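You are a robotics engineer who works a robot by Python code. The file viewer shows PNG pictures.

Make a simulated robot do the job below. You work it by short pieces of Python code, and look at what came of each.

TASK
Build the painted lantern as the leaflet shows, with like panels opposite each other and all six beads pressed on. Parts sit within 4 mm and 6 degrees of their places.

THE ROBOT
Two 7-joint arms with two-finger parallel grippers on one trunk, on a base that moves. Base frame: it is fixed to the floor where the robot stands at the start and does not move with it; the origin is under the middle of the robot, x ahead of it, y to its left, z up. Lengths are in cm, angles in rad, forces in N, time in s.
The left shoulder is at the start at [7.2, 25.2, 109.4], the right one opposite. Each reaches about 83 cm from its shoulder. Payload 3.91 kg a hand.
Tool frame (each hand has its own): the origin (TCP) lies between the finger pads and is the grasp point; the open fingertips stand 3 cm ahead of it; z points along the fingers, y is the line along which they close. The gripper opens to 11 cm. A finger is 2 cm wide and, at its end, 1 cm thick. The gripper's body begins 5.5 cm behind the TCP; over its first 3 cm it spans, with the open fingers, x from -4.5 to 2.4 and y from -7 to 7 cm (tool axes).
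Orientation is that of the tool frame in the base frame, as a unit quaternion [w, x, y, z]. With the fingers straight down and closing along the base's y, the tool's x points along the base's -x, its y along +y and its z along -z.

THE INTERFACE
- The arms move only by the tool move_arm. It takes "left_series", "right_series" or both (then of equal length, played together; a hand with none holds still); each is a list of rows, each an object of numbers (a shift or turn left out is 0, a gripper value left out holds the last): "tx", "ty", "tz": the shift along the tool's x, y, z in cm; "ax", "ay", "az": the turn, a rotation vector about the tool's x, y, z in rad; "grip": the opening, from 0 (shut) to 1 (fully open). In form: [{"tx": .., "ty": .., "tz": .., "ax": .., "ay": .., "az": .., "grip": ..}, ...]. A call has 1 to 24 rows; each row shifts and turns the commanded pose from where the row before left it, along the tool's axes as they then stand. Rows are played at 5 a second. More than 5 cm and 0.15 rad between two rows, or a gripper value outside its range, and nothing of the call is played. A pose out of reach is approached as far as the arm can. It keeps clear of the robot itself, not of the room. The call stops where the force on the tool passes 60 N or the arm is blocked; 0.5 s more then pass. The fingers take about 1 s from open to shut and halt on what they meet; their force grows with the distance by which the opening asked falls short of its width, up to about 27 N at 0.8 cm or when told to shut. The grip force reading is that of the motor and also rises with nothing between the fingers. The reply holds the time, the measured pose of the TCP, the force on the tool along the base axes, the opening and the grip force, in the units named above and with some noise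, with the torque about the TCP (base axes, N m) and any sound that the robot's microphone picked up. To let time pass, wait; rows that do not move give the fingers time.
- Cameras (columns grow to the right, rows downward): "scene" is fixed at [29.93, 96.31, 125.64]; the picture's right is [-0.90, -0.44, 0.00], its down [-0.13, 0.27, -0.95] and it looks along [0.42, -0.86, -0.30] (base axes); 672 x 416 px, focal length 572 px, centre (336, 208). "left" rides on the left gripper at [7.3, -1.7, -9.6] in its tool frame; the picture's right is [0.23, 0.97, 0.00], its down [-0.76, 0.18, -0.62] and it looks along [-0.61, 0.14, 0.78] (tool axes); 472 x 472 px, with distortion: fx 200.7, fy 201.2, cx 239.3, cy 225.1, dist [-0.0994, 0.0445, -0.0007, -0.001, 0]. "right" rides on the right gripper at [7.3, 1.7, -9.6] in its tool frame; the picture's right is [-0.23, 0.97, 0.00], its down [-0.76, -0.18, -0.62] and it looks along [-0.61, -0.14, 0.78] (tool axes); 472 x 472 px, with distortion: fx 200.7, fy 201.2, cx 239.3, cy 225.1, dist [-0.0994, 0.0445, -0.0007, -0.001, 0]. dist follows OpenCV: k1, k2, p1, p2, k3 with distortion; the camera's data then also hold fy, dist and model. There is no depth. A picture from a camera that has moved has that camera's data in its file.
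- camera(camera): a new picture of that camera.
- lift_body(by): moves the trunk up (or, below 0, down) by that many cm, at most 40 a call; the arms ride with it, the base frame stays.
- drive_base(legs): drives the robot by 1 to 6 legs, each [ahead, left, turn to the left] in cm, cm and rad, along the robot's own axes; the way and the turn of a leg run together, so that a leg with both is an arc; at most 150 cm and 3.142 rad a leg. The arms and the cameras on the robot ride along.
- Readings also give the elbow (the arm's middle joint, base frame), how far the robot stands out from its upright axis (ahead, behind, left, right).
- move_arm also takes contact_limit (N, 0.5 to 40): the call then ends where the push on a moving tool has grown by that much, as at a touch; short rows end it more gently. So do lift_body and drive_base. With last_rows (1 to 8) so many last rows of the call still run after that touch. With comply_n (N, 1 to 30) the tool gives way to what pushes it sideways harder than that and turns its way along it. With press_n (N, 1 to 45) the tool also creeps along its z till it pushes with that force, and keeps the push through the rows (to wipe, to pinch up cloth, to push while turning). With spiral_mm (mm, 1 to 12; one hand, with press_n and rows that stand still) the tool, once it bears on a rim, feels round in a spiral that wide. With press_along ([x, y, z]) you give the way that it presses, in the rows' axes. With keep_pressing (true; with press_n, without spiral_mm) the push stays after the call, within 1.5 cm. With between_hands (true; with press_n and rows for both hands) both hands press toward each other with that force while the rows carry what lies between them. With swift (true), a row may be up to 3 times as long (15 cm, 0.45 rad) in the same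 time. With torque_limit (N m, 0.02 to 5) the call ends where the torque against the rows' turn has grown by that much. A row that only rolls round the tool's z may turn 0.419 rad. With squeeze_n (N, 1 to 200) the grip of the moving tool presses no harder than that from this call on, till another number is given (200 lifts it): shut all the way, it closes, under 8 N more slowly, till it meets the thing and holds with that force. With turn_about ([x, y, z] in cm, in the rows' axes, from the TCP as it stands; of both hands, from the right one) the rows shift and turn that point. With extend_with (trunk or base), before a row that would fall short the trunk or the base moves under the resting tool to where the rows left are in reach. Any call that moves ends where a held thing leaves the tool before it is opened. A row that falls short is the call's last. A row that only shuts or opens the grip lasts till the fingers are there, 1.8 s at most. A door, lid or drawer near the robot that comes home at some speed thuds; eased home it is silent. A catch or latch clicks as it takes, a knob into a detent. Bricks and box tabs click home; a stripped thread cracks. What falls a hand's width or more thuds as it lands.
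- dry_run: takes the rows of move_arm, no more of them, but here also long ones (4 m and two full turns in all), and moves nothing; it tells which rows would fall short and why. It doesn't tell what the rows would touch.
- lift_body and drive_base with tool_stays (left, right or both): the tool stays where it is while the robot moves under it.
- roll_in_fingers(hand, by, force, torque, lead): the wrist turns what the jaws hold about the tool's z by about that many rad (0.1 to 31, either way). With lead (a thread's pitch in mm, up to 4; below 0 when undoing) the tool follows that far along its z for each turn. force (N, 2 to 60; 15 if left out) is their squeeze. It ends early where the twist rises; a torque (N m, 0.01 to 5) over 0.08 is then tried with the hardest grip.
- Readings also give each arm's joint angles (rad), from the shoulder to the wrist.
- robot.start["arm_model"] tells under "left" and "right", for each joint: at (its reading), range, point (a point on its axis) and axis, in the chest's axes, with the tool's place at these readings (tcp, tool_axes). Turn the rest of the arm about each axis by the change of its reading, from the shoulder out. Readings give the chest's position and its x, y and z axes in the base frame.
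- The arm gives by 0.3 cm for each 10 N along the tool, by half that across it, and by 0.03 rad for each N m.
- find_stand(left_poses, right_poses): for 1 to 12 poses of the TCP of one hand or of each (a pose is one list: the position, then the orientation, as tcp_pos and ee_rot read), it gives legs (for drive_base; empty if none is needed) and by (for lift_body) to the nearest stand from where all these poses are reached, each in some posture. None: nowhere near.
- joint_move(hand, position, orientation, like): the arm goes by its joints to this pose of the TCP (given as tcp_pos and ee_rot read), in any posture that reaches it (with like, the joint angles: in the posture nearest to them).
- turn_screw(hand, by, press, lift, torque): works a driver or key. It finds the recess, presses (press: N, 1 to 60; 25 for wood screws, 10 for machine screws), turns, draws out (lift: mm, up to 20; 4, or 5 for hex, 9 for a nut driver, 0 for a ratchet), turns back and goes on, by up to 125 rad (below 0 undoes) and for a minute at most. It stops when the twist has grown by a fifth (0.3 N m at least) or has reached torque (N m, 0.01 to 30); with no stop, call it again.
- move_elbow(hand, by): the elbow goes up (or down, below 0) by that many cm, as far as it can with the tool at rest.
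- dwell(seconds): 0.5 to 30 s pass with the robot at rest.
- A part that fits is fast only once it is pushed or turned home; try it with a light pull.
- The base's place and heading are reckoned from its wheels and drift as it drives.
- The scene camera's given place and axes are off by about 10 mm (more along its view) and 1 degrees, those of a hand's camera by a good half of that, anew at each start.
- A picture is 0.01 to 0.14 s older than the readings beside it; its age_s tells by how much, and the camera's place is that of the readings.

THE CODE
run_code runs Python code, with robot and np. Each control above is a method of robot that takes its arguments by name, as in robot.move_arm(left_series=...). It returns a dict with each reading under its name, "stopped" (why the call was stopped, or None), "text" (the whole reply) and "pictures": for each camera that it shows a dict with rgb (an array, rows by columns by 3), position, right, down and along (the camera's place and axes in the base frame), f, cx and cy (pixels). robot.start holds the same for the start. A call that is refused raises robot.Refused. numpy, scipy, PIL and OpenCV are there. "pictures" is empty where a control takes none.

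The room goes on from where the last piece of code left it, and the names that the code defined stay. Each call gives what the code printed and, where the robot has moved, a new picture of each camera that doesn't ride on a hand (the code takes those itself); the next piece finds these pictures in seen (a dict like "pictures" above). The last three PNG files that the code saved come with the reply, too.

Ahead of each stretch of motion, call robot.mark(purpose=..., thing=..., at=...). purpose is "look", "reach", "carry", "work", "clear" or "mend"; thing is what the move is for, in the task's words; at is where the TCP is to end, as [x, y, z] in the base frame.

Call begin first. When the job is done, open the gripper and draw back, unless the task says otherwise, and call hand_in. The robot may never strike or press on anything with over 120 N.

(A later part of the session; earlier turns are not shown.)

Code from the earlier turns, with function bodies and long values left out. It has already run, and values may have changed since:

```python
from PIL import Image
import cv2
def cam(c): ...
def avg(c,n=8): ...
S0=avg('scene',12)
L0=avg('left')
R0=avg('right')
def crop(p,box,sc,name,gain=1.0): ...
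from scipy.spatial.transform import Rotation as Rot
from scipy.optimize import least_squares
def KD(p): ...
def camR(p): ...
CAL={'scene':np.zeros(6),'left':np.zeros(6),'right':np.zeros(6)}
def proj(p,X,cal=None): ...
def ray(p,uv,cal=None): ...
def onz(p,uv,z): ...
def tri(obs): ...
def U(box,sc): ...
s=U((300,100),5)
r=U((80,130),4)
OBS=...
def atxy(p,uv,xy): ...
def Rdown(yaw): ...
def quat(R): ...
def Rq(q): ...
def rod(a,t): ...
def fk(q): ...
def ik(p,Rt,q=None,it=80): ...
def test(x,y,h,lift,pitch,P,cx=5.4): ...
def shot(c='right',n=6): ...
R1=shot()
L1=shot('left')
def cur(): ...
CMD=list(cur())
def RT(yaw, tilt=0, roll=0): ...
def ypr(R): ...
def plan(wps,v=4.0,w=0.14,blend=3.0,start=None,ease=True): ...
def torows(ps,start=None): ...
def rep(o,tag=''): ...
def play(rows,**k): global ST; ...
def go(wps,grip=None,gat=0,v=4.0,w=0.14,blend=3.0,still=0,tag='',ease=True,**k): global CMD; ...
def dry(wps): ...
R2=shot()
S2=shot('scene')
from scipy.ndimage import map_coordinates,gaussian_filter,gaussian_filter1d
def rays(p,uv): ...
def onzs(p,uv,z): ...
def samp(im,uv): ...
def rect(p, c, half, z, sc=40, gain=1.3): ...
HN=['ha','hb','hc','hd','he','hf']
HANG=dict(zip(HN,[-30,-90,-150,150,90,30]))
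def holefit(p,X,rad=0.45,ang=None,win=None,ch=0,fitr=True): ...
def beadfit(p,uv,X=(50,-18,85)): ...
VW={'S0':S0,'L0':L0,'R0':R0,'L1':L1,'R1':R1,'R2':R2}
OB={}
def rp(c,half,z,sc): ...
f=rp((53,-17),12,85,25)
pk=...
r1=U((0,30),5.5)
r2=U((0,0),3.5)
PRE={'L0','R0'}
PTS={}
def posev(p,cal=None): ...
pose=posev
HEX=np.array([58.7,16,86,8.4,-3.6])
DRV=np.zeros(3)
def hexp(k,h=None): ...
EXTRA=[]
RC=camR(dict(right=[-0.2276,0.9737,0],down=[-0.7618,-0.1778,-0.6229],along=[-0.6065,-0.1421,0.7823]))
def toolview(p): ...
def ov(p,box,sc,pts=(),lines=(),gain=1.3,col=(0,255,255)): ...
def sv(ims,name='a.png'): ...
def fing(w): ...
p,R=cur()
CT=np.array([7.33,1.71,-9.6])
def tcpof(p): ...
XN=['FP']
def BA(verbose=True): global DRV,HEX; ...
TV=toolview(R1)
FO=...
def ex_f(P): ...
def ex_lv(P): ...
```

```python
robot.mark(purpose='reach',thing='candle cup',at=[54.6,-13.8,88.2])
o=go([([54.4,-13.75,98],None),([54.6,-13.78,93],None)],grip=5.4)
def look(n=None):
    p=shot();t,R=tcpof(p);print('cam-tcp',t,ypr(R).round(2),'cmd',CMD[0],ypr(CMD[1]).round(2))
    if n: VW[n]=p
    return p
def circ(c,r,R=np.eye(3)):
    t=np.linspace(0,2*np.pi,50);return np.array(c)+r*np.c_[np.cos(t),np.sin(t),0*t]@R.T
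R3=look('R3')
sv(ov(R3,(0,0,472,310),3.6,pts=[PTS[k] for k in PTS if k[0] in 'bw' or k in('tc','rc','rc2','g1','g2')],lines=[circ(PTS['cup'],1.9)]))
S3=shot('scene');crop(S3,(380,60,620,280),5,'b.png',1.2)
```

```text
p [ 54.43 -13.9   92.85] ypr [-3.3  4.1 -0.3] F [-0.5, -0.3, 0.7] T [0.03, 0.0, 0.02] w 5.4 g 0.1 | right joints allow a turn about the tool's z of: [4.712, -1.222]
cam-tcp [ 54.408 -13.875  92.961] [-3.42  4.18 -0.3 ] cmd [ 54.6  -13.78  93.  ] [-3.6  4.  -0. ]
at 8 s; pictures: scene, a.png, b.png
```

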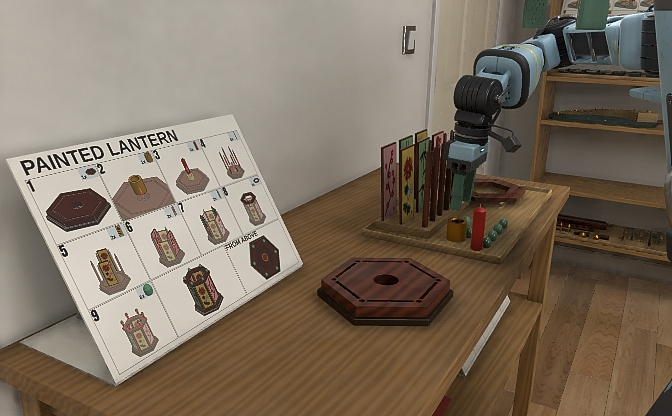

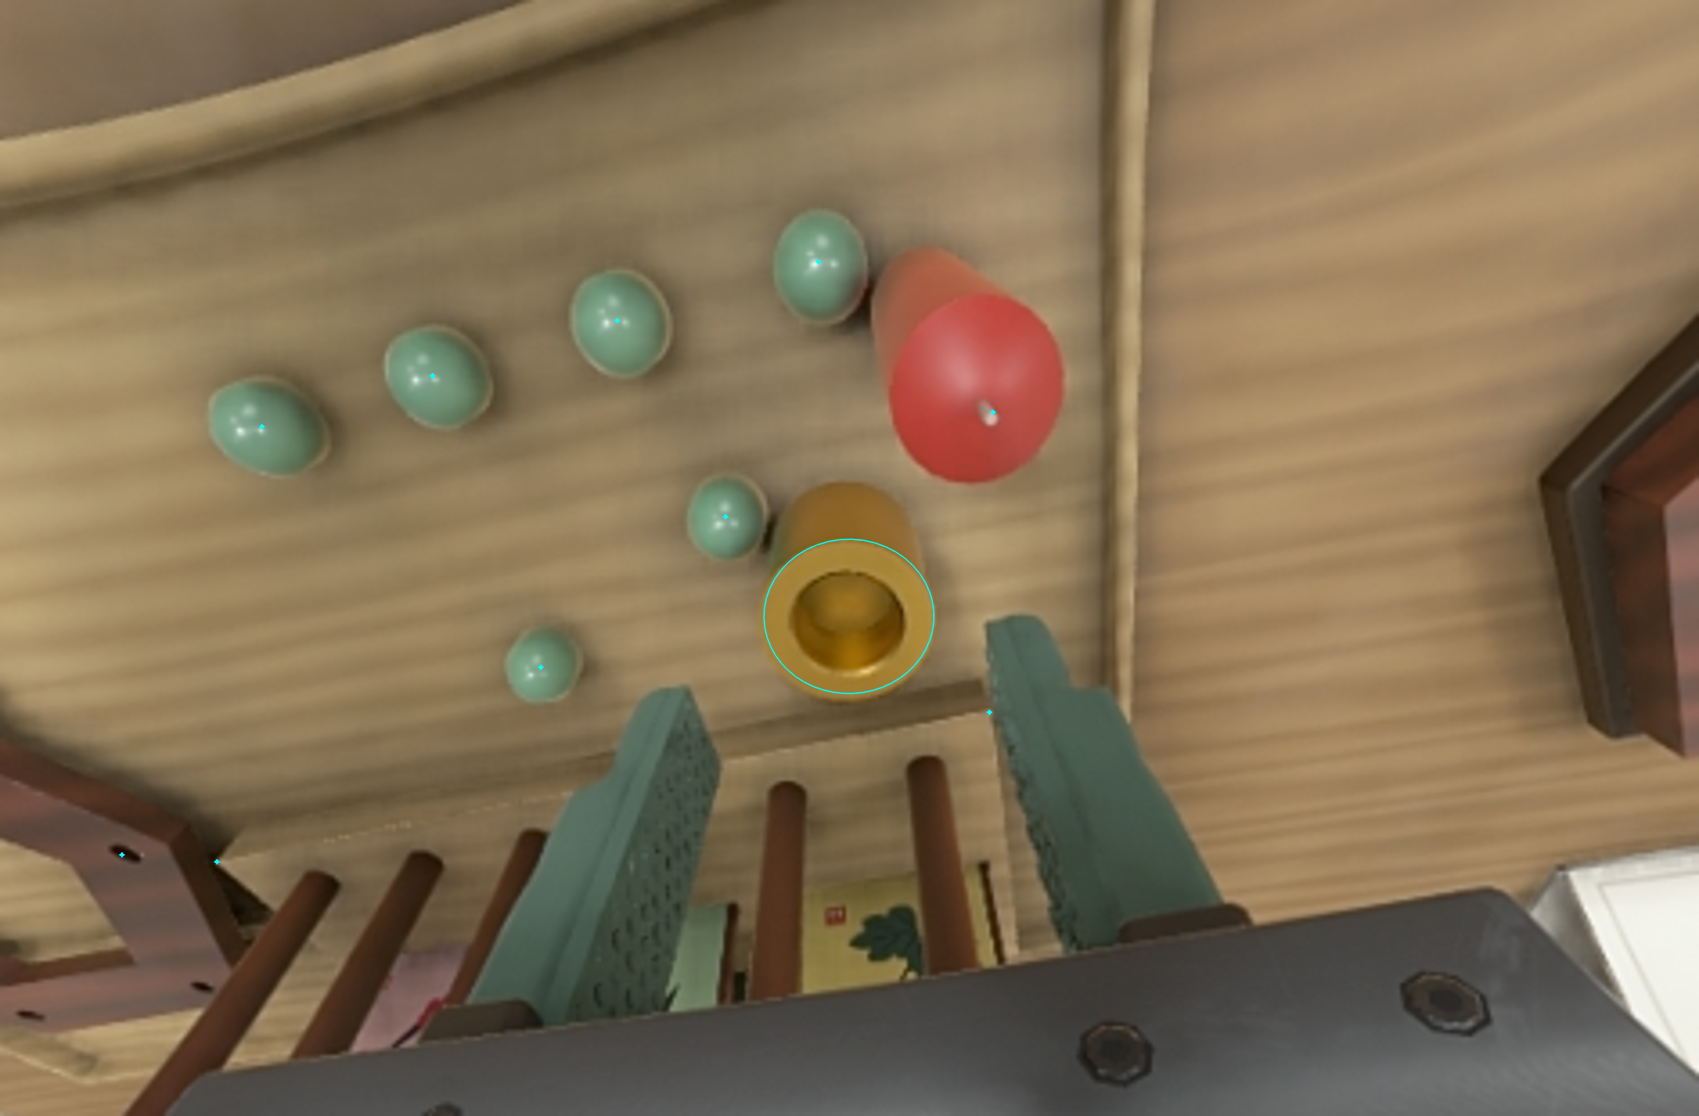

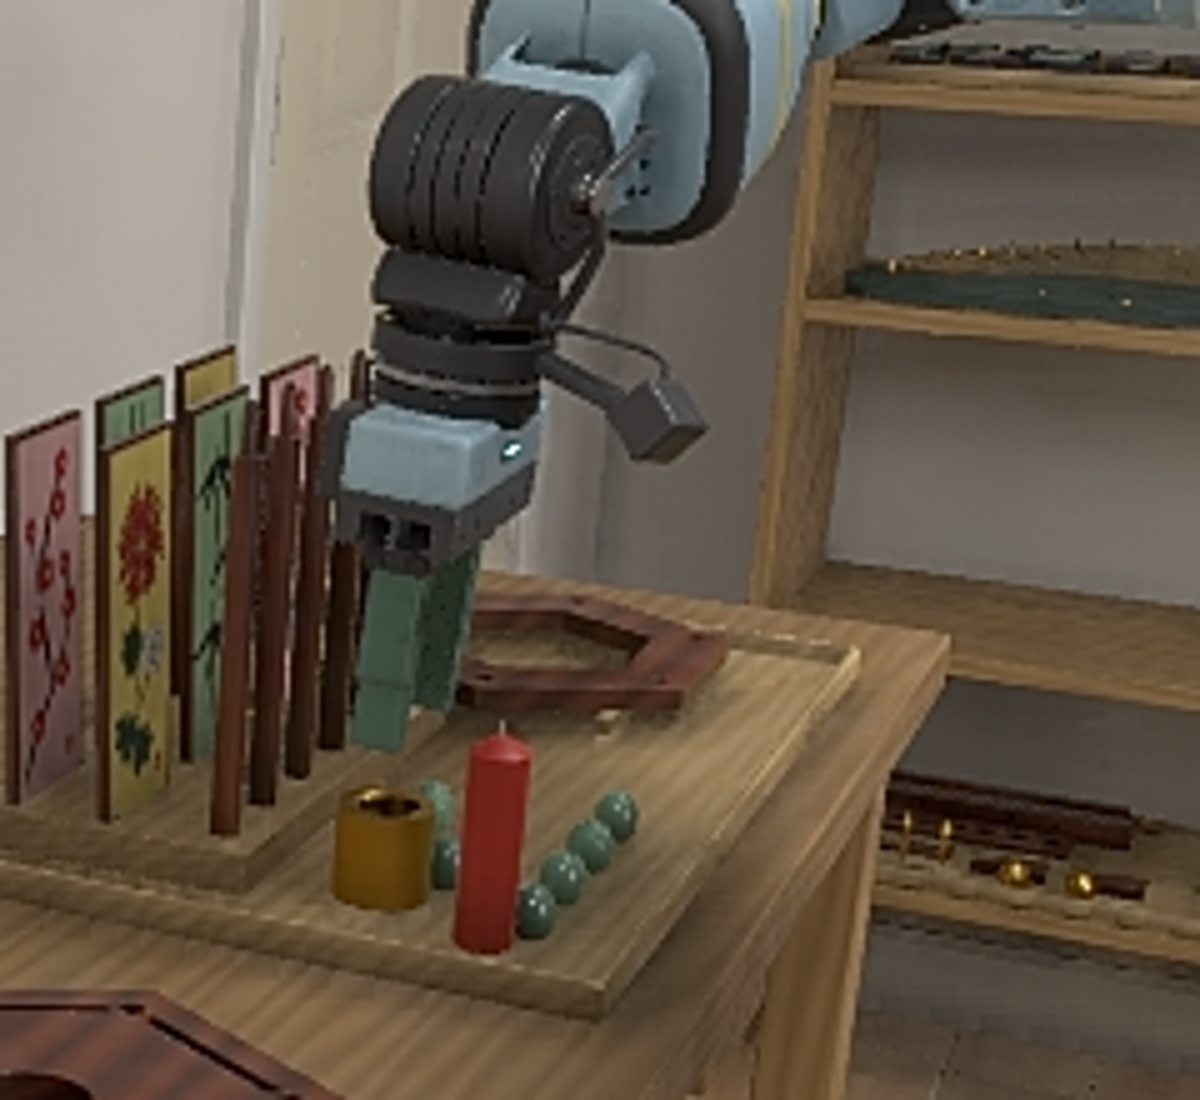

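```python
def edges(p,X,Xt,rng=3.0,feat=None,pol=0):
    # X curve points, Xt the same moved a bit along the curve; returns edge uv, normal, strength
    uv=proj(p,X);t=proj(p,Xt)-uv;t/=np.linalg.norm(t,axis=1)[:,None];n=np.c_[t[:,1],-t[:,0]]
    ds=np.arange(-rng-1,rng+1.01,0.25);G=(uv[:,None]+ds[None,:,None]*n[:,None]).reshape(-1,2)
    im=p['rgb'].astype(float);F=[im[...,c] for c in range(3)] if feat is None else [feat(im)]
    g=np.array([gaussian_filter1d(samp(f,G).reshape(len(uv),-1),2,axis=1,order=1) for f in F])
    m=np.sqrt((g**2).sum(0)) if pol==0 else np.maximum(pol*g[0],0)
    i=m[:,4:-4].argmax(1)+4;k=np.arange(len(uv));a,b,c=m[k,i-1],m[k,i],m[k,i+1]
    d=ds[i]+0.25*np.clip(0.5*(a-c)/(a-2*b+c-1e-9),-1,1)
    h,w=im.shape[:2];ok=(i>4)&(i<len(ds)-5)&(uv[:,0]>3)&(uv[:,0]<w-4)&(uv[:,1]>3)&(uv[:,1]<h-4)
    return uv+d[:,None]*n,n,b*4*ok
def efit(items,q0,rng=(4,2,1.5),prior=None,thr=2.0):
    # items: list of (picture, fun(q,eps)->points, feat, pol)
    q=np.array(q0,float)
    for rg in rng:
        E=[edges(p,f(q,0),f(q,1e-3),rg,ft,pl) for p,f,ft,pl in items]
        def res(q):
            o=[(((proj(p,f(q,0))-e[0])*e[1]).sum(1))[e[2]>thr] for (p,f,_,_),e in zip(items,E)]
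            if prior is not None: o.append((q-q0)/prior)
            return np.concatenate(o)
        o=least_squares(res,q,loss='cauchy',f_scale=0.4);q=o.x
    return q,round(float(np.median(np.abs(o.fun))),2),len(o.fun)
def arc(z=None,a0=0,a1=360,n=60,r=None):
    def f(q,e):
        t=np.radians(np.linspace(a0,a1,n))+e;rr=q[2] if r is None else r
        return np.c_[q[0]+rr*np.cos(t),q[1]+rr*np.sin(t),0*t+(q[-1] if z is None else z)]
    return f
def addbeads(v,ks=range(1,7)):
    for i in ks: k='b%d'%i;OB[v,k]=(beadfit(VW[v],proj(VW[v],PTS[k])[0],PTS[k]),0.35)
addbeads('R3');u=U((0,0),3.6)
for k,q in dict(wick=(990,417),rc=(988,712),rc2=(217,861),g2=(127,853),g3=(201,987),g4=(30,1015)).items(): OB['R3',k]=(u(*q),.5)
for v in('R2','R3'):
    z=PTS['cup'][2];o=efit([(VW[v],arc(z),None,0)],[54.8,-13.78,1.25]);print(v,o);OB[v,'cup']=(proj(VW[v],[o[0][0],o[0][1],z])[0],.25)
vc=BA()
z=PTS['cup'][2]
print('cup in',efit([(R3,arc(z),None,0)],[54.85,-13.78,1.25]),'out',efit([(R3,arc(z),None,0)],[54.85,-13.78,1.9]))
print('candle top',efit([(R3,arc(),None,0),(R2,arc(),None,0),(R1,arc(None,-120,90),None,0),(R0,arc(None,-70,100),None,0)],[49.95,-10.52,1.15,90.8]))
print('cup foot',efit([(R3,lambda q,e:arc(None,120,220)([PTS['cup'][0],PTS['cup'][1],1.9,q[0]],e),None,0)],[82.8]),efit([(S0,lambda q,e:arc(None,40,160)([PTS['cup'][0],PTS['cup'][1],1.9,q[0]],e),None,0)],[82.8]))
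```

```text
R2 (array([ 54.755, -13.802,   1.262]), 0.14, 60)
R3 (array([ 54.771, -13.824,   1.255]), 0.19, 60)
rms 0.48 HEX [58.846 15.745 85.176  8.435 -3.845] [0.095 0.054 0.165 0.016 0.141] DRV [ 0.029  0.161 -0.012]
right [0.28  0.103 0.906] [-0.201  0.341 -0.02 ] [0.029 0.092 0.131] [0.09  0.105 0.109]
scene [ 0.307  0.381  1.516 -0.016  0.009 -0.011] left [-0.08  -0.18   0.124 -0.006  0.003  0.005]
b1 [ 48.42 -12.48  83.7 ]; b2 [ 48.17 -16.81  83.7 ]; b3 [ 47.87 -21.15  83.68]; b4 [ 47.56 -25.49  83.7 ]; b5 [ 52.69 -16.29  83.71]; b6 [ 55.   -22.95  83.68]; cup [ 54.8  -13.83  86.64]; g1 [ 48.96 -43.94  84.56]; g2 [ 56.57 -40.21  84.56]; g3 [ 63.53 -44.96  84.57]; g4 [ 62.95 -53.37  84.55]; pb1 [ 70.52 -19.15 100.15]; pb2 [ 71.22 -12.65 100.16]; pk1 [ 65.28 -37.12 100.16]; pk2 [ 65.68 -30.41 100.17]; rc [ 59.82 -11.13  84.4 ]; rc2 [ 57.89 -37.85  84.4 ]; t6 [ 59.81 -35.03 102.64]; tc [44.67 -5.99 83.5 ]; wick [ 49.98 -10.55  91.74]; yb1 [ 69.42 -37.41 100.16]; yb2 [ 69.82 -30.61 100.17]; yf1 [ 66.42 -18.9  100.16]; yf2 [ 67.02 -12.44 100.16]; FP [0.99 0.05 2.96]; 
[array([-0.2, -0.1,  0.3, -0.1,  0.2, -0.7,  0. , -0.2, -0. ,  0.9, -0.6, -0. , -0.1,  0.1, -0.1, -0.2, -0.2,  0.3, -0.3]), array([ 0.1, -0.4,  0.1,  0.3, -0.4, -0. ,  0.2,  0.2, -0.1, -0.3,  0.1,  0. ,  0.1, -0. ,  0.1,  0. ])]
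cup in (array([ 54.8  , -13.832,   1.264]), 0.19, 60) out (array([ 54.889, -13.869,   1.982]), 0.07, 59)
candle top (array([ 50.012, -10.532,   1.194,  90.511]), 0.19, 228)
cup foot (array([82.803]), 0.09, 60) (array([82.679]), 0.14, 60)
at 8 s; pictures: none, as the robot has not moved
```

```python
def sync(p=None):
    global CMD
    CMD=list(tcpof(p or cam('right')))
def grip(w,**k):
    o=play([{'grip':w/11}],**k);rep(o,'grip');return o
sync()
go([([54.62,-13.82,88.15],RT(-3.6,4))],v=2.5)
o=grip(0)
G0=look()
if 3.4<o['right_gripper_width']<4.2:
    robot.mark(purpose='carry',thing='candle cup',at=[58.7,15.75,88.6])
    go([([54.62,-13.82,95],None),([55,-2,95.5],None),([58.67,15.75,95],None),([58.67,15.75,92.6],None)])
    R4=look('R4')
    sv([ov(G0,(140,90,340,290),4),ov(R4,(110,30,370,290),4,pts=[hexp(k) for k in HN],lines=[circ(hexp('ctr'),2.04)])])
```

```text
p [ 54.68 -13.84  88.12] ypr [-3.9  3.9  0.2] F [-0.2, -0.2, 0.3] T [-0.01, 0.03, 0.0] w 5.4 g 0.1 | right joints allow a turn about the tool's z of: [4.712, -1.222]
grip p [ 54.69 -13.84  88.13] ypr [-3.9  3.9  0.2] F [-0.1, 0.5, -0.1] T [-0.04, -0.02, 0.02] w 3.78 g 27.0 | right joints allow a turn about the tool's z of: [4.712, -1.222]
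cam-tcp [ 54.72  -13.939  87.99 ] [-3.82  4.03  0.37] cmd [ 54.62 -13.82  88.15] [-3.6  4.  -0. ]
 p [59.02 15.5  92.14] ypr [-3.9  3.9  0.2] F [-0.2, -0.1, -1.7] T [0.0, 0.01, -0.02] w 3.78 g 27.5 | right joints allow a turn about the tool's z of: [4.538, -1.571]
cam-tcp [58.958 15.348 92.315] [-3.77  3.93  0.31] cmd [58.67 15.75 92.6 ] [-3.6  4.  -0. ]
at 12 s; pictures: scene, a.png
```

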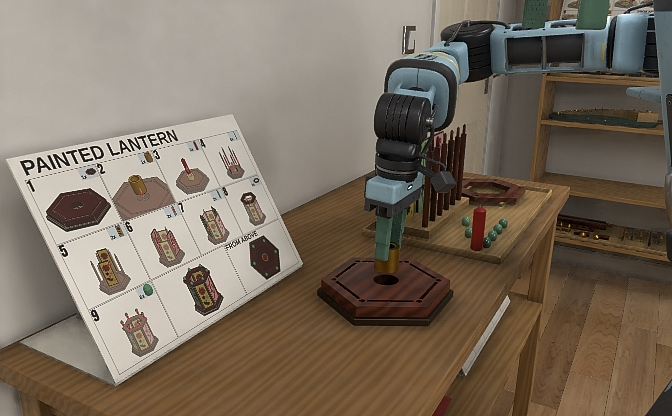

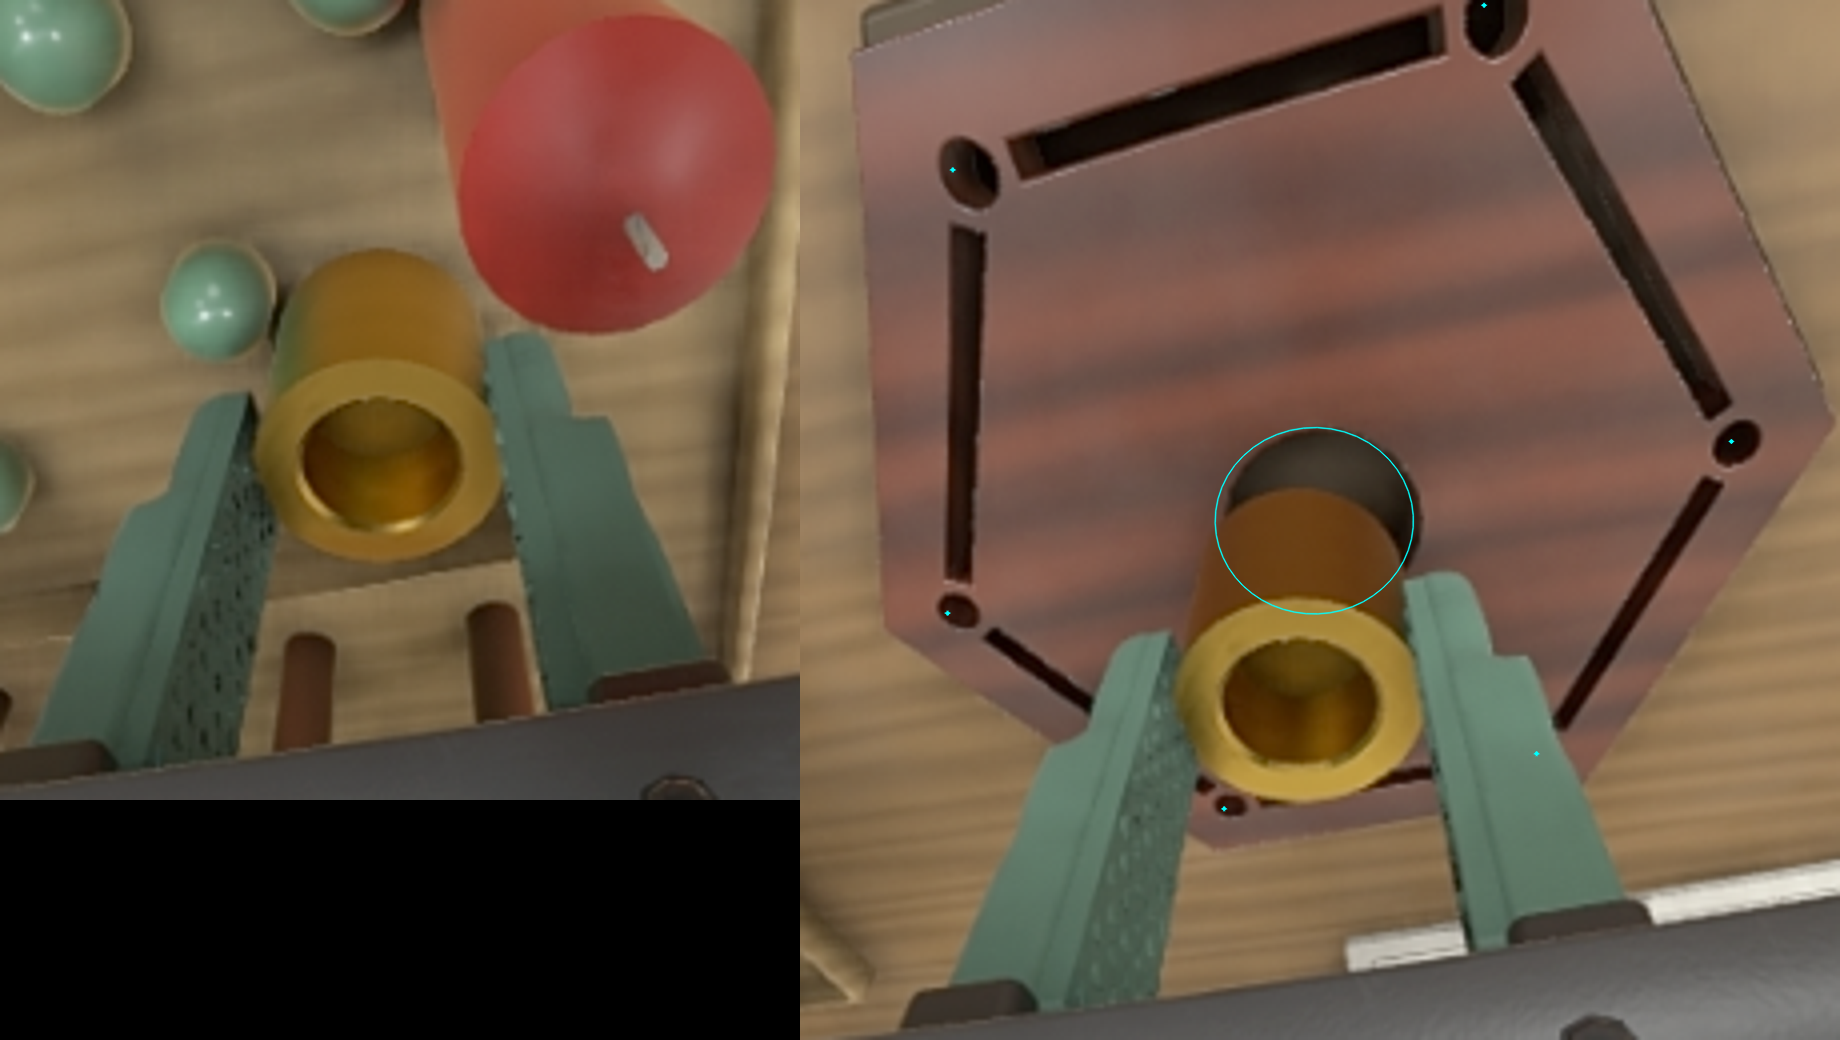

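```python
def setpose(p,t,R):
    if p['name']=='right': ct,rc=CT,RC
    else: ct=CT*[1,-1,1];rc=camR(dict(right=[0.2276,0.9737,0],down=[-0.7618,0.1778,-0.6229],along=[-0.6065,0.1421,0.7823]))
    p['raw']=p.get('raw',tcpof(p));p['tcp']=np.array(t,float);p['R']=R
    p['position']=np.array(t)+R@ct;p['right'],p['down'],p['along']=(R@rc).T
st=robot.start
setpose(R0,st['right_tcp_pos'],Rq(st['right_ee_rot']));setpose(L0,st['left_tcp_pos'],Rq(st['left_ee_rot']))
setpose(R1,[44.19,5.48,130.46],Rq([0,-.243,.97,-.001]));setpose(L1,[35.32,40.12,127.21],Rq([0,-.243,.97,0]))
print(ypr(RT(-3.3,3.7,-0.1)))
def RY(y,p,r): return Rot.from_euler('ZYX',[y,-p,-r],degrees=True).as_matrix()@np.diag([-1.,1,-1])
setpose(R2,[51.93,-10.02,110.95],RY(-3.3,3.7,-0.1));setpose(R3,[54.43,-13.9,92.85],RY(-3.3,4.1,-0.3));setpose(G0,[54.69,-13.84,88.13],RY(-3.9,3.9,.2));setpose(R4,*cur())
def look(n=None):
    p=shot();setpose(p,*cur())
    if n: VW[n]=p
    return p
def addholes(v,ks,sg=.25):
    for k in ks:
        o=holefit(VW[v],hexp(k),*((2.0,None,2.5) if k=='ctr' else (0.44,HANG[k]+HEX[4])))
        if o is not None: OB[v,k]=(o[0],sg);print(v,k,o[1][:2]-hexp(k)[:2],o[1][2:],round(o[2],1))
addholes('R4',['hb','hc','hd','he']);OB['R4','ha']=(U((110,30),4)(1231-800,805),.4)
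VW['G0']=G0;addbeads('G0',[2,3,4,5,6]);OB['G0','wick']=(U((140,90),4)(656,260),.7)
vc=BA();print({k:v.round(3) for k,v in vc.items()})
```

```text
[-3.3  3.7 -0.1]
R4 hb [-0.009 -0.078] [0.091 5.437] 18.9
R4 hc [0.184 0.478] [0.452 0.157] 7.8
R4 he [0.059 0.216] [0.446 0.383] 8.6
rms 1.29 HEX [58.997 15.986 84.952  8.486 -3.885] [0.063 0.04  0.162 0.014 0.088] DRV [-0.163  0.106 -0.012]
right [0.275 0.1   0.849] [-0.299  0.34   0.002] [0.024 0.092 0.132] [0.071 0.07  0.074]
scene [-0.098  0.589  0.863 -0.016  0.01  -0.011] left [ 0.395 -0.017  0.24  -0.008  0.001  0.003]
b1 [ 48.48 -12.42  83.52]; b2 [ 48.22 -16.76  83.51]; b3 [ 47.92 -21.14  83.49]; b4 [ 47.6  -25.49  83.55]; b5 [ 52.79 -16.24  83.53]; b6 [ 55.09 -22.95  83.49]; cup [ 54.91 -13.78  86.45]; g1 [ 49.01 -44.09  84.36]; g2 [ 56.69 -40.34  84.35]; g3 [ 63.7  -45.13  84.36]; g4 [ 63.11 -53.56  84.35]; pb1 [ 70.73 -19.14 100.03]; pb2 [ 71.43 -12.6  100.04]; pk1 [ 65.45 -37.25 100.04]; pk2 [ 65.85 -30.5  100.04]; rc [ 59.95 -11.05  84.21]; rc2 [ 58.01 -37.94  84.21]; t6 [ 59.96 -35.16 102.52]; tc [44.72 -5.89 83.28]; wick [ 50.03 -10.48  91.73]; yb1 [ 69.62 -37.58 100.04]; yb2 [ 70.02 -30.71 100.05]; yf1 [ 66.6  -18.88 100.04]; yf2 [ 67.22 -12.39 100.04]; FP [0.99 0.06 2.94]; 
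[array([-0. , -0.1,  0.5, -0.1,  0.3, -0.8,  0.1, -0.3,  0. ,  0.9, -0.4, -0.1, -0.5, -0.1, -0.4, -0.5, -0.2,  0.4, -0.4]), array([-0.1, -0.5,  0.7,  0.2, -0.5, -0. ,  0.2,  0.2, -0.1, -0.3,  0. ,  0. ,  0.1, -0. ,  0.1,  0. ])]
out R4 hb [ 5.181 -0.826]
out R4 hc [-1.92   0.094]
out R4 ha [-0.177  1.198]
{'L0': array([-0.007, -0.007, -0.007, -0.   ,  0.   ,  0.   ]), 'R0': array([ 0.006,  0.007, -0.014, -0.   ,  0.   , -0.   ]), 'L1': array([ 0.002,  0.011,  0.006,  0.001, -0.   , -0.   ]), 'R1': array([ 0.006,  0.002,  0.019, -0.   , -0.001,  0.   ]), 'R2': array([-0.012,  0.008,  0.017,  0.   ,  0.   , -0.001]), 'R3': array([ 0.029,  0.089,  0.016,  0.001, -0.   , -0.001]), 'R4': array([-0.02 , -0.039,  0.005, -0.   ,  0.   ,  0.   ]), 'G0': array([ 0.004, -0.047, -0.046, -0.   , -0.   ,  0.001])}
at 12 s; pictures: none, as the robot has not moved
```

```python
def holepos(p,X,rad=0.44,ang=None):
    X=np.array(X,float);g=np.arange(-.5,.51,.05);D=np.array([(a,b,0) for a in g for b in g])
    t=np.linspace(0,6.28,16,endpoint=False);c=np.c_[np.cos(t),np.sin(t),0*t];im=p['rgb'][...,0].astype(float)
    sc=lambda rr:samp(im,proj(p,(X+D[:,None]+rr*c[None]).reshape(-1,3))).reshape(len(D),-1).mean(1)
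    X=X+D[np.argmax(sc(rad+.17)-sc(rad-.15))]
    for i in range(2):
        o=holefit(p,X,rad,ang,rad+.45)
        if o is None: return None
        X[:2]=o[1][:2]
    return o
def addholes(v,ks,sg=.25):
    for k in ks:
        o=holepos(VW[v],hexp(k),0.44,HANG[k]+HEX[4])
        if o is not None: OB[v,k]=(o[0],sg);print(v,k,o[1][:2]-hexp(k)[:2],o[1][2:],round(o[2],1))
addholes('R4',['hb','hc','hd','he','ha'])
o=efit([(R4,arc(HEX[2],100,250),None,0)],[HEX[0],HEX[1],2.04]);print('ctr',o);OB['R4','ctr']=(proj(R4,[*o[0][:2],HEX[2]])[0],.4)
vc=BA();print({k:(v*[1,1,1,57,57,57]).round(2) for k,v in vc.items()})
z=PTS['cup'][2]+R4['tcp'][2]-G0['tcp'][2]
print('hole',efit([(R4,arc(HEX[2],100,250),None,0)],[HEX[0],HEX[1],2.04]))
print('cup top',efit([(R4,arc(None,0,360,60,1.95),None,0)],[59.2,15.5,z+.15],(6,3,1.5)))
print('cup foot',efit([(R4,arc(None,125,215,60,1.95),None,0)],[59.2,15.5,z-3.8],(6,3,1.5),prior=[1,1,.01]))
print('G0 top',efit([(G0,arc(None,0,360,60,1.95),None,0)],[54.85,-13.8,86.7],(6,3,1.5)),efit([(G0,arc(None,125,215,60,1.95),None,0)],[54.85,-13.8,PTS['cup'][2]-3.8],(6,3,1.5),prior=[1,1,.01]))
print('multi',efit([(p,arc(),None,0) for p in(G0,R3,R2)]+[(R0,arc(None,-80,90),None,0),(R1,arc(None,-120,40),None,0)],[54.85,-13.8,1.95,86.7]))
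```

```text
R4 hb [-0.061  0.134] [0.456 0.336] 8.1
R4 hc [0.032 0.108] [0.461 0.306] 9.9
R4 hd [0.049 0.04 ] [0.455 0.272] 10.4
R4 he [-0.003  0.001] [0.455 0.334] 8.0
R4 ha [-0.115  0.1  ] [0.465 0.938] 15.0
ctr (array([58.969, 16.017,  2.039]), 0.13, 60)
rms 0.59 HEX [59.044 16.004 84.844  8.499 -3.936] [0.061 0.04  0.16  0.013 0.086] DRV [-0.193  0.119 -0.012]
right [0.29  0.091 0.845] [-0.33   0.292 -0.032] [0.023 0.092 0.132] [0.067 0.069 0.073]
scene [-0.255  0.765  0.736 -0.015  0.011 -0.012] left [ 0.466 -0.004  0.295 -0.008 -0.     0.003]
b1 [ 48.48 -12.44  83.47]; b2 [ 48.23 -16.79  83.46]; b3 [ 47.92 -21.18  83.45]; b4 [ 47.6  -25.53  83.52]; b5 [ 52.8  -16.27  83.48]; b6 [ 55.1  -23.    83.45]; cup [ 54.92 -13.8   86.4 ]; g1 [ 49.   -44.12  84.36]; g2 [ 56.69 -40.39  84.35]; g3 [ 63.71 -45.19  84.36]; g4 [ 63.13 -53.65  84.35]; pb1 [ 70.77 -19.18  99.99]; pb2 [ 71.48 -12.62 100.01]; pk1 [ 65.49 -37.33 100.01]; pk2 [ 65.88 -30.56 100.01]; rc [ 59.97 -11.07  84.18]; rc2 [ 58.02 -38.02  84.18]; t6 [ 59.97 -35.2  102.51]; tc [44.73 -5.9  83.2 ]; wick [ 50.03 -10.49  91.71]; yb1 [ 69.65 -37.65 100.01]; yb2 [ 70.06 -30.78 100.01]; yf1 [ 66.63 -18.92 100.01]; yf2 [ 67.25 -12.41 100.01]; FP [0.99 0.07 2.94]; 
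[array([-0. , -0.2,  0.5, -0.3,  0.3, -0.7,  0.1, -0.3, -0.1,  0.8, -0.4, -0.1, -0.4, -0.3, -0.2, -0.8, -0.2,  0.4, -0.4]), array([-0.2, -0.5,  0.9,  0.2, -0.5, -0.1,  0.2,  0.2, -0.1, -0.3,  0. ,  0. ,  0.1, -0. ,  0.1, -0. ])]
{'L0': array([-0.01, -0.01, -0.  , -0.04,  0.03,  0.  ]), 'R0': array([ 0.01,  0.01, -0.01, -0.01,  0.01, -0.02]), 'L1': array([ 0.  ,  0.01,  0.  ,  0.06, -0.01, -0.01]), 'R1': array([-0.  ,  0.01,  0.02,  0.01, -0.02,  0.01]), 'R2': array([-0.01,  0.01,  0.  ,  0.03,  0.03, -0.07]), 'R3': array([ 0.03,  0.07,  0.01,  0.06, -0.01, -0.04]), 'R4': array([-0.02, -0.05,  0.04, -0.07,  0.01,  0.05]), 'G0': array([ 0.01, -0.06, -0.06, -0.01, -0.02,  0.06])}
hole (array([59.037, 15.979,  2.058]), 0.13, 60)
cup top (array([59.116, 15.481, 90.794]), 0.1, 56)
cup foot (array([59.241, 15.42 , 86.615]), 0.09, 62)
G0 top (array([ 54.836, -13.871,  86.663]), 0.1, 56) (array([ 54.918, -13.892,  82.605]), 0.14, 63)
multi (array([ 54.96 , -13.836,   1.989,  86.504]), 0.15, 263)
at 12 s; pictures: none, as the robot has not moved
```

```python
def rel(d,R=None,**k): return go([(CMD[0]+np.array(d,float),R)],**k)
CMD=[cur()[0],RY(-3.8,3.85,0.25)]
rel([-0.24,0.53,-1.3],v=0.8)
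R5=look('R5');addholes('R5',['hb','hc','hd','he'])
z=82.55+R5['tcp'][2]-G0['tcp'][2]
print('hole',efit([(R5,arc(HEX[2],130,210,60,2.06),None,0)],[HEX[0],HEX[1]],(2,1.5)))
print('cup top',efit([(R5,arc(None,0,360,60,2.0),None,0)],[59.05,16,z+4],(6,3,1.5)))
sv(ov(R5,(170,90,310,230),7,lines=[circ(hexp('ctr'),2.06),circ([HEX[0],HEX[1],z+4],2.0)]))
```

```text
p [58.69 16.1  91.17] ypr [-3.9  3.9  0.2] F [-0.4, 0.5, -1.2] T [-0.02, 0.0, 0.01] w 3.78 g 26.5 | right joints allow a turn about the tool's z of: [4.538, -1.571]
R5 hb [-0.074 -0.126] [0.474 0.181] 5.5
R5 hc [-0.124 -0.073] [0.474 0.009] 9.1
R5 hd [-0.106  0.009] [0.465 0.206] 9.4
R5 he [-0.035  0.042] [0.463 0.294] 7.3
hole (array([58.979, 15.965]), 0.08, 60)
cup top (array([58.994, 16.074, 89.527]), 0.07, 58)
at 13 s; pictures: scene, a.png
```

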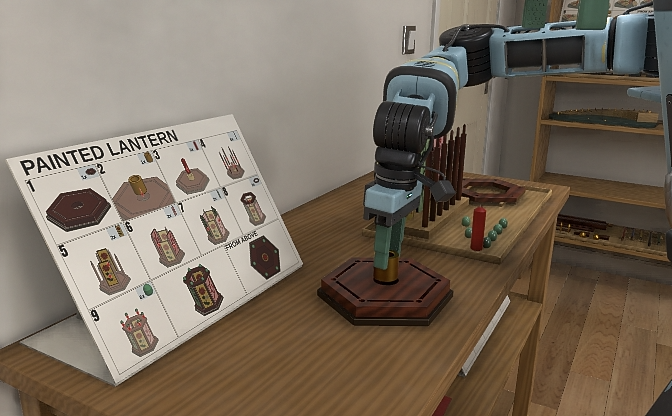

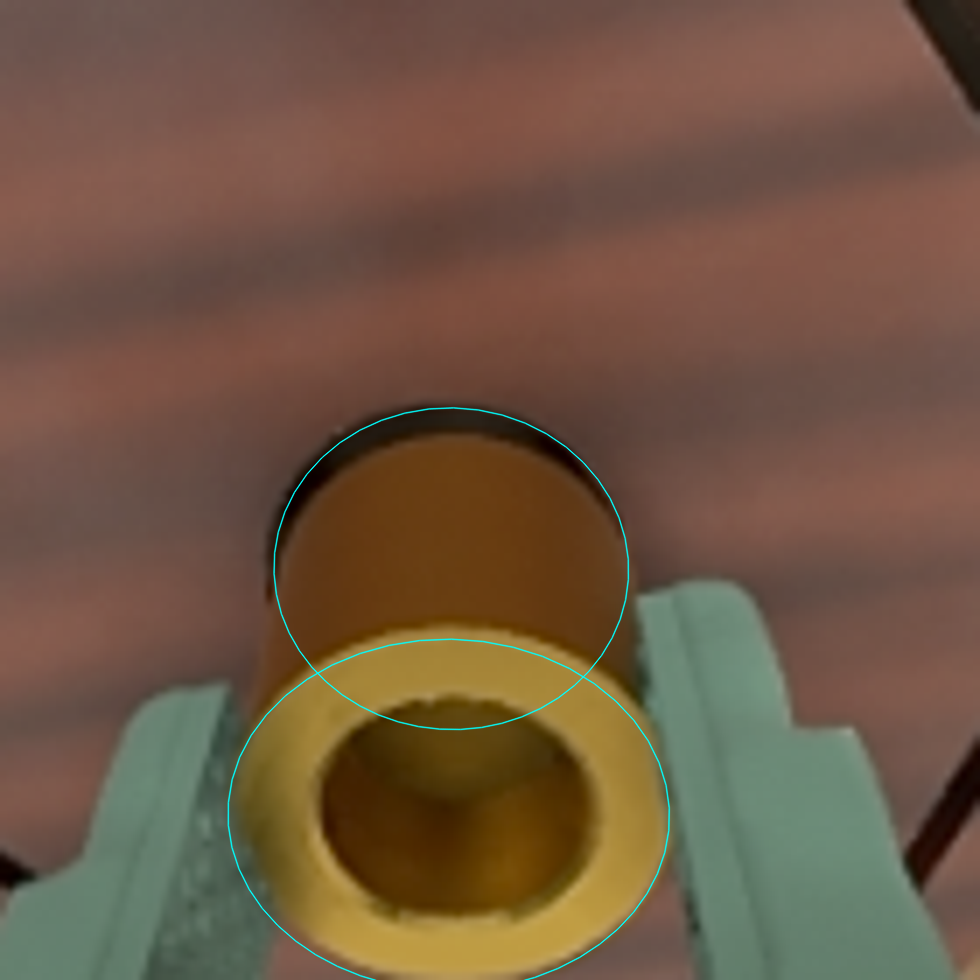

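```python
robot.mark(purpose='work',thing='candle cup',at=[58.7,16.05,88.4])
CMD[0]=cur()[0];Rk=CMD[1].copy()
o=go([(CMD[0]+[-.02,-.06,-.5],None),(CMD[0]+[-.02,-.06,-3.3],None)],v=0.35,contact_limit=14,ease=False)
p=look();sv(ov(p,(110,30,370,290),4,pts=[hexp(k) for k in HN],lines=[circ(hexp('ctr'),2.06)]))
```

```text
p [58.79 15.97 88.71] ypr [-3.9  3.9  0.3] F [-0.9, -2.6, 0.6] T [-0.04, 0.0, -0.02] w 3.78 g 27.0 | right joints allow a turn about the tool's z of: [4.538, -1.571] / stopped in row 10 (right hand): the force on the tool changed by as much as was asked; the commanded pose now lies on the row's line, as far along as the tool got
at 16 s; pictures: scene, a.png
```

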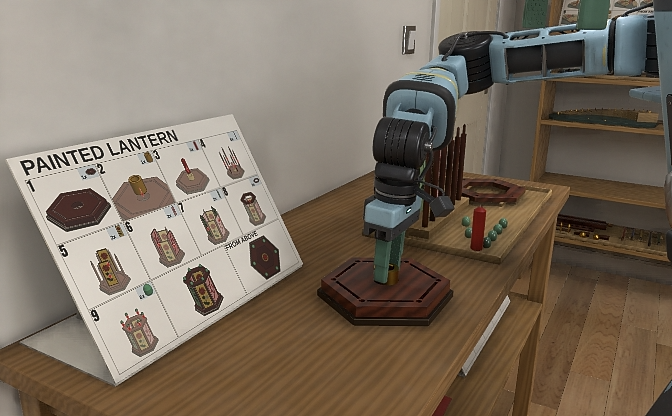

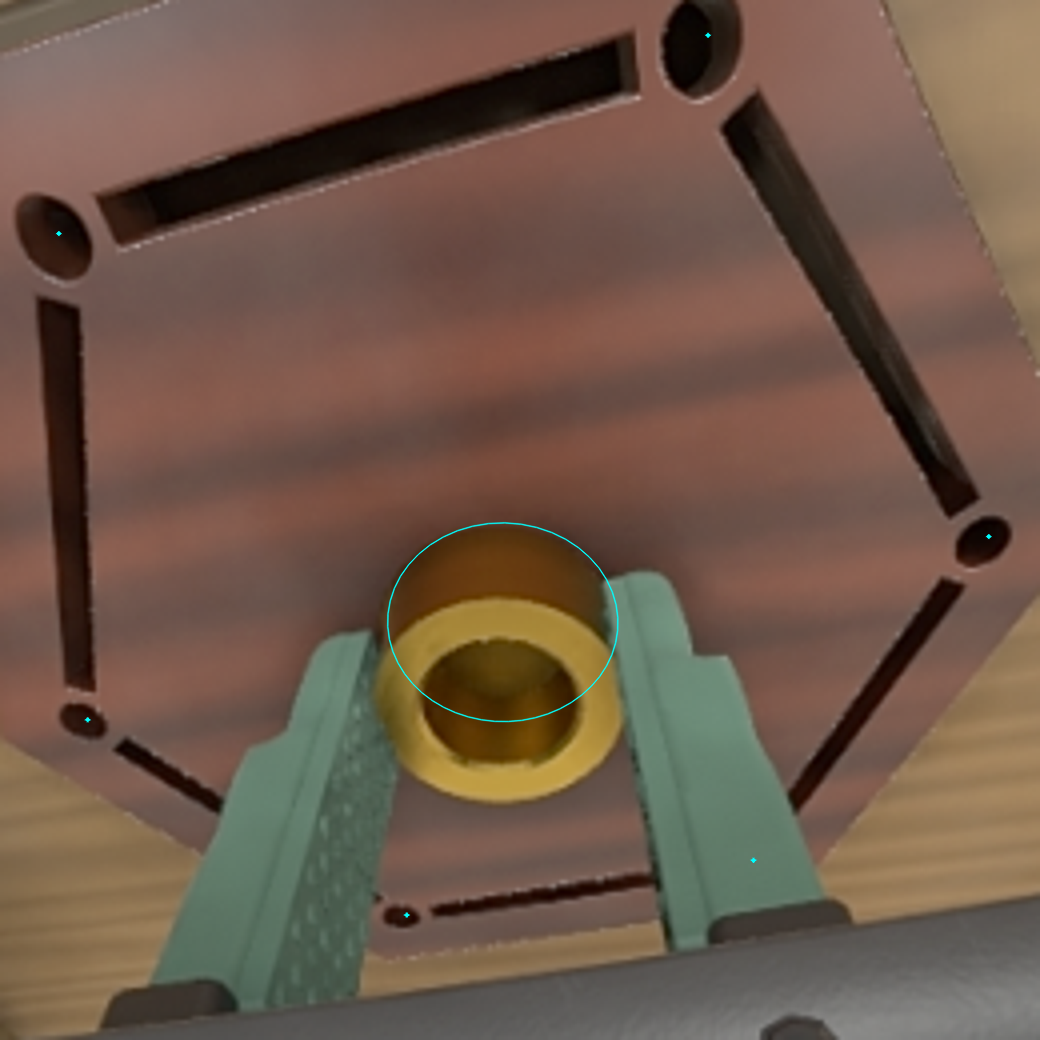

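```python
CMD[1]=Rk
o=rel([0,0,-0.8],v=0.3,still=2,ease=False)
p=look()
print('cup top',efit([(p,arc(None,0,360,60,2.0),None,0)],[59.05,16,87],(6,3,1.5)))
sv(ov(S0,(310,250,460,335),10,lines=[[hexp('ctr')+[10.5*np.cos(np.radians(a+HEX[4])),10.5*np.sin(np.radians(a+HEX[4])),dz] for a in range(30,391,60)] for dz in(0,-1.8)]))
```

```text
p [58.8  15.99 88.7 ] ypr [-3.9  4.1  0.4] F [-2.4, -8.0, 22.3] T [-0.21, 0.12, -0.02] w 3.78 g 27.2 | right joints allow a turn about the tool's z of: [4.538, -1.571]
cup top (array([59.097, 15.957, 87.08 ]), 0.07, 54)
at 17 s; pictures: scene, a.png
```

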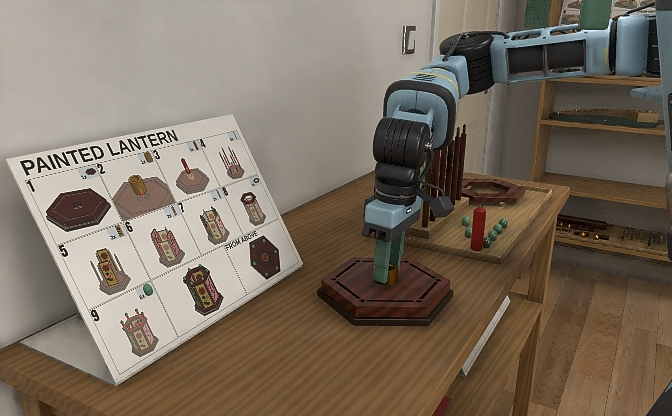

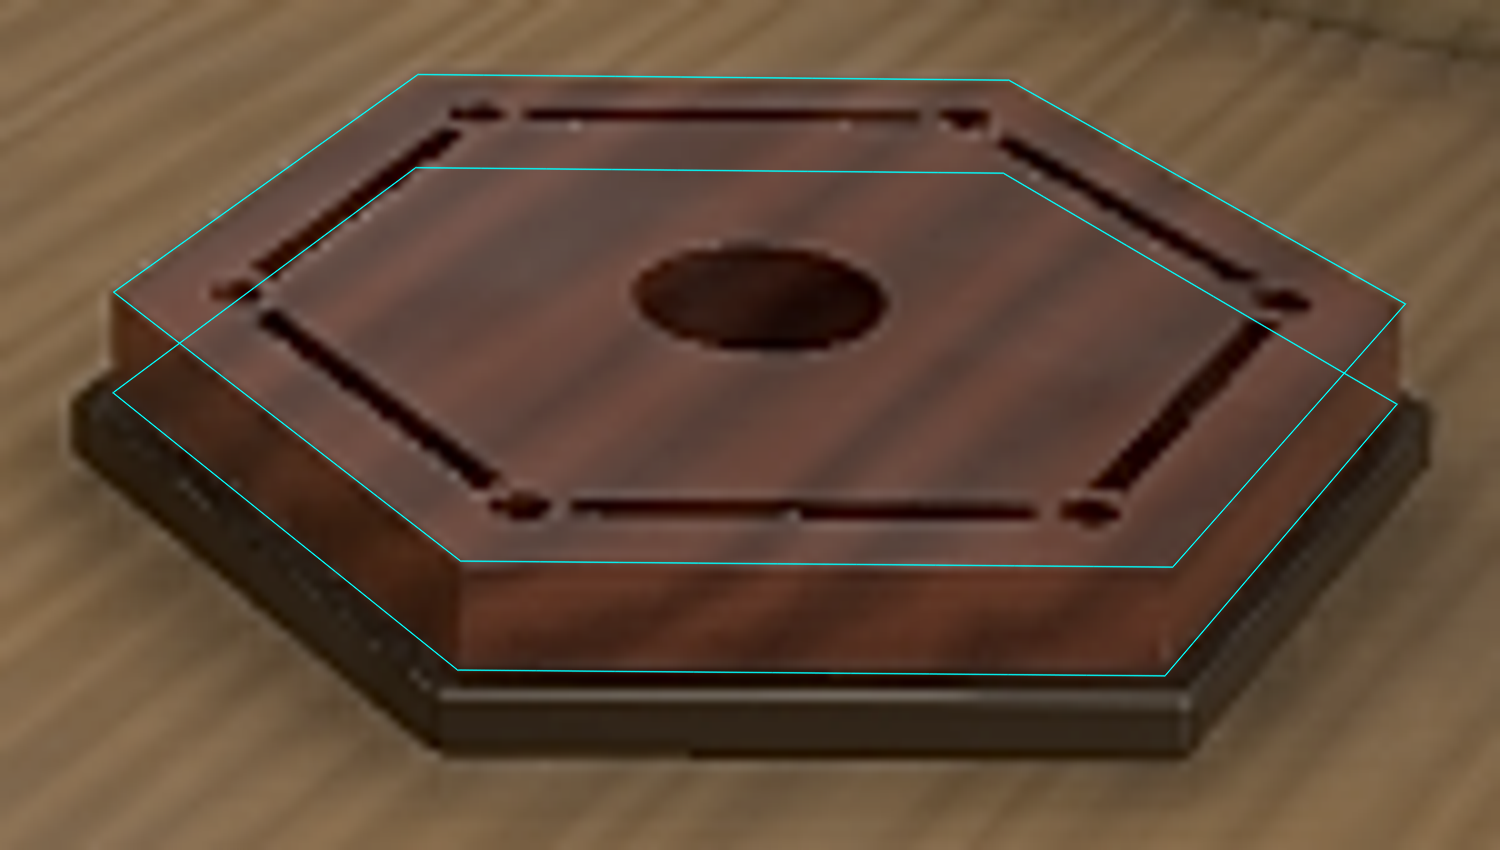

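```python
o=rel([0,0,1.02],v=0.5,still=2,ease=False)
```

```text
p [58.77 15.99 88.74] ypr [-3.9  4.1  0.5] F [1.2, -4.0, -1.1] T [-0.15, -0.02, -0.06] w 3.78 g 27.1 | right joints allow a turn about the tool's z of: [4.538, -1.571]
at 18 s; pictures: scene
```

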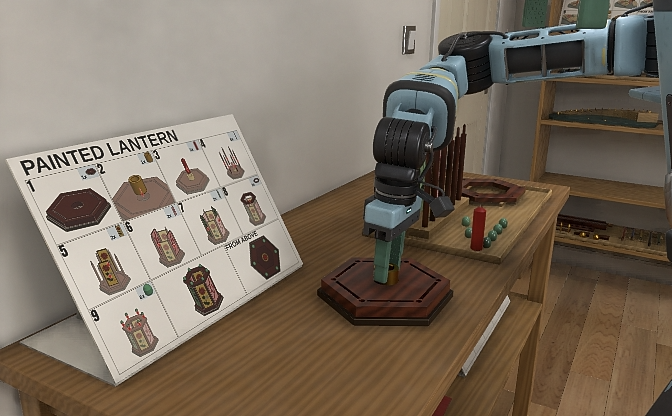

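```python
o=rel([0,-0.05,0.25],v=0.15,still=2,ease=False)
p=look('tmp');addholes('tmp',['hb','hc','hd','he']);del VW['tmp']
for k in [k for k in OB if k[0]=='tmp']: del OB[k]
```

```text
p [58.65 16.02 89.3 ] ypr [-3.8  4.1  0.3] F [0.7, -0.8, -2.6] T [-0.05, 0.03, 0.01] w 3.78 g 26.9 | right joints allow a turn about the tool's z of: [4.538, -1.571]
tmp hb [-0.01  -0.199] [0.472 0.2  ] 6.1
tmp hc [-0.089 -0.125] [ 0.476 -0.009] 9.1
tmp hd [-0.087 -0.035] [0.468 0.001] 10.3
tmp he [0.001 0.017] [0.465 0.303] 6.3
at 19 s; pictures: scene
```

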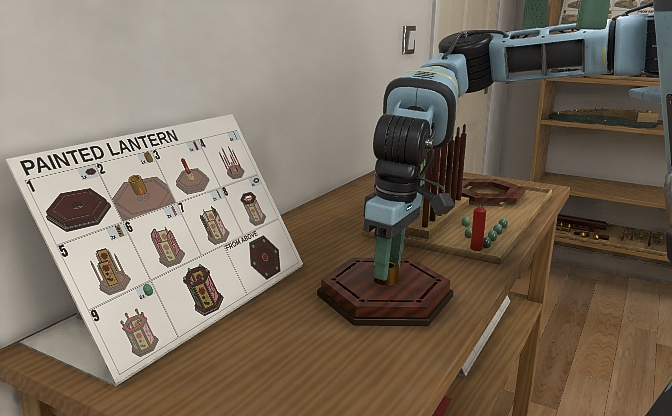

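```python
Sx=shot('scene');Lx=shot('left');L1c=L1
for k in ('hc','hd','he','hf'):
    print(k,holepos(Sx,hexp(k),.45,HANG[k]+HEX[4])[0]-OB['S0',k][0])
sv([ov(S0,(310,240,460,335),6),ov(Sx,(310,240,460,335),6)])
print('cup top',efit([(p,arc(None,0,360,60,2.0),None,0)],[59.05,16,87.6],(6,3,1.5)))
```

```text
hc [0.226 0.147]
hd [0.166 0.008]
he [-0.021  0.065]
hf [-0.099  0.002]
cup top (array([58.946, 15.995, 87.679]), 0.09, 57)
at 19 s; pictures: a.png
```

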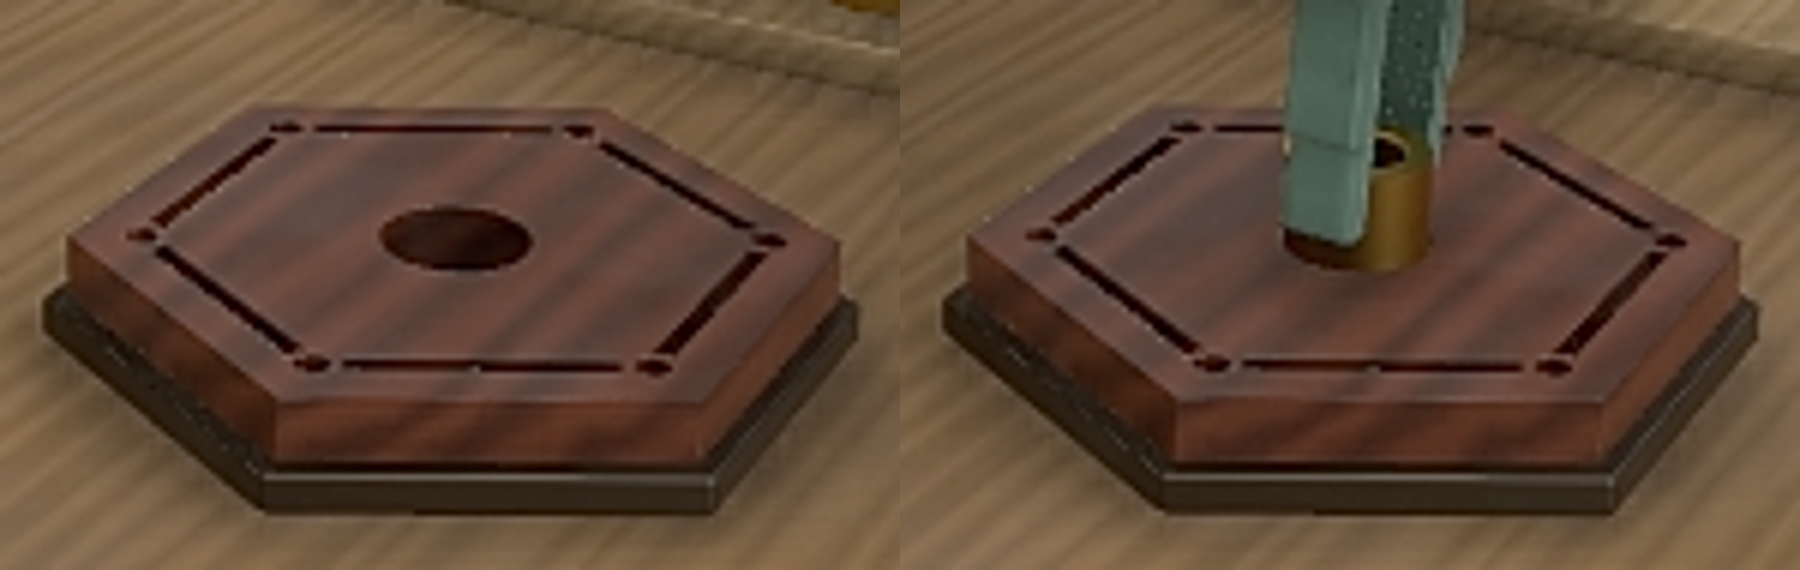

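```python
CMD[0]=cur()[0]
rel([0,0,1.4],v=0.7,ease=False)
o=go([(CMD[0]+[0.03,-.03,-2.5],None)],v=0.35,contact_limit=4,ease=False);CMD[1]=Rk
if cur()[0][2]<89.2:
    rel([0,0,-1.15],v=0.4,still=2,ease=False)
    rel([0,0,1.15],v=0.6,still=2,ease=False)
    o=go([(CMD[0]+[0,0,0.4],None)],v=0.1,contact_limit=3.5,ease=False,still=2);CMD[1]=Rk
```

```text
p [58.65 16.19 90.66] ypr [-3.8  4.1  0.3] F [-0.4, -0.5, -1.0] T [0.01, 0.03, -0.01] w 3.78 g 26.8 | right joints allow a turn about the tool's z of: [4.538, -1.571]
 p [58.73 16.05 90.55] ypr [-3.8  4.1  0.3] F [-0.5, 0.0, -1.9] T [0.0, -0.01, -0.05] w 3.78 g 26.8 | right joints allow a turn about the tool's z of: [4.538, -1.571] / stopped in row 3 (right hand): the force on the tool changed by as much as was asked; the commanded pose now lies on the row's line, as far along as the tool got
at 21 s; pictures: scene
```

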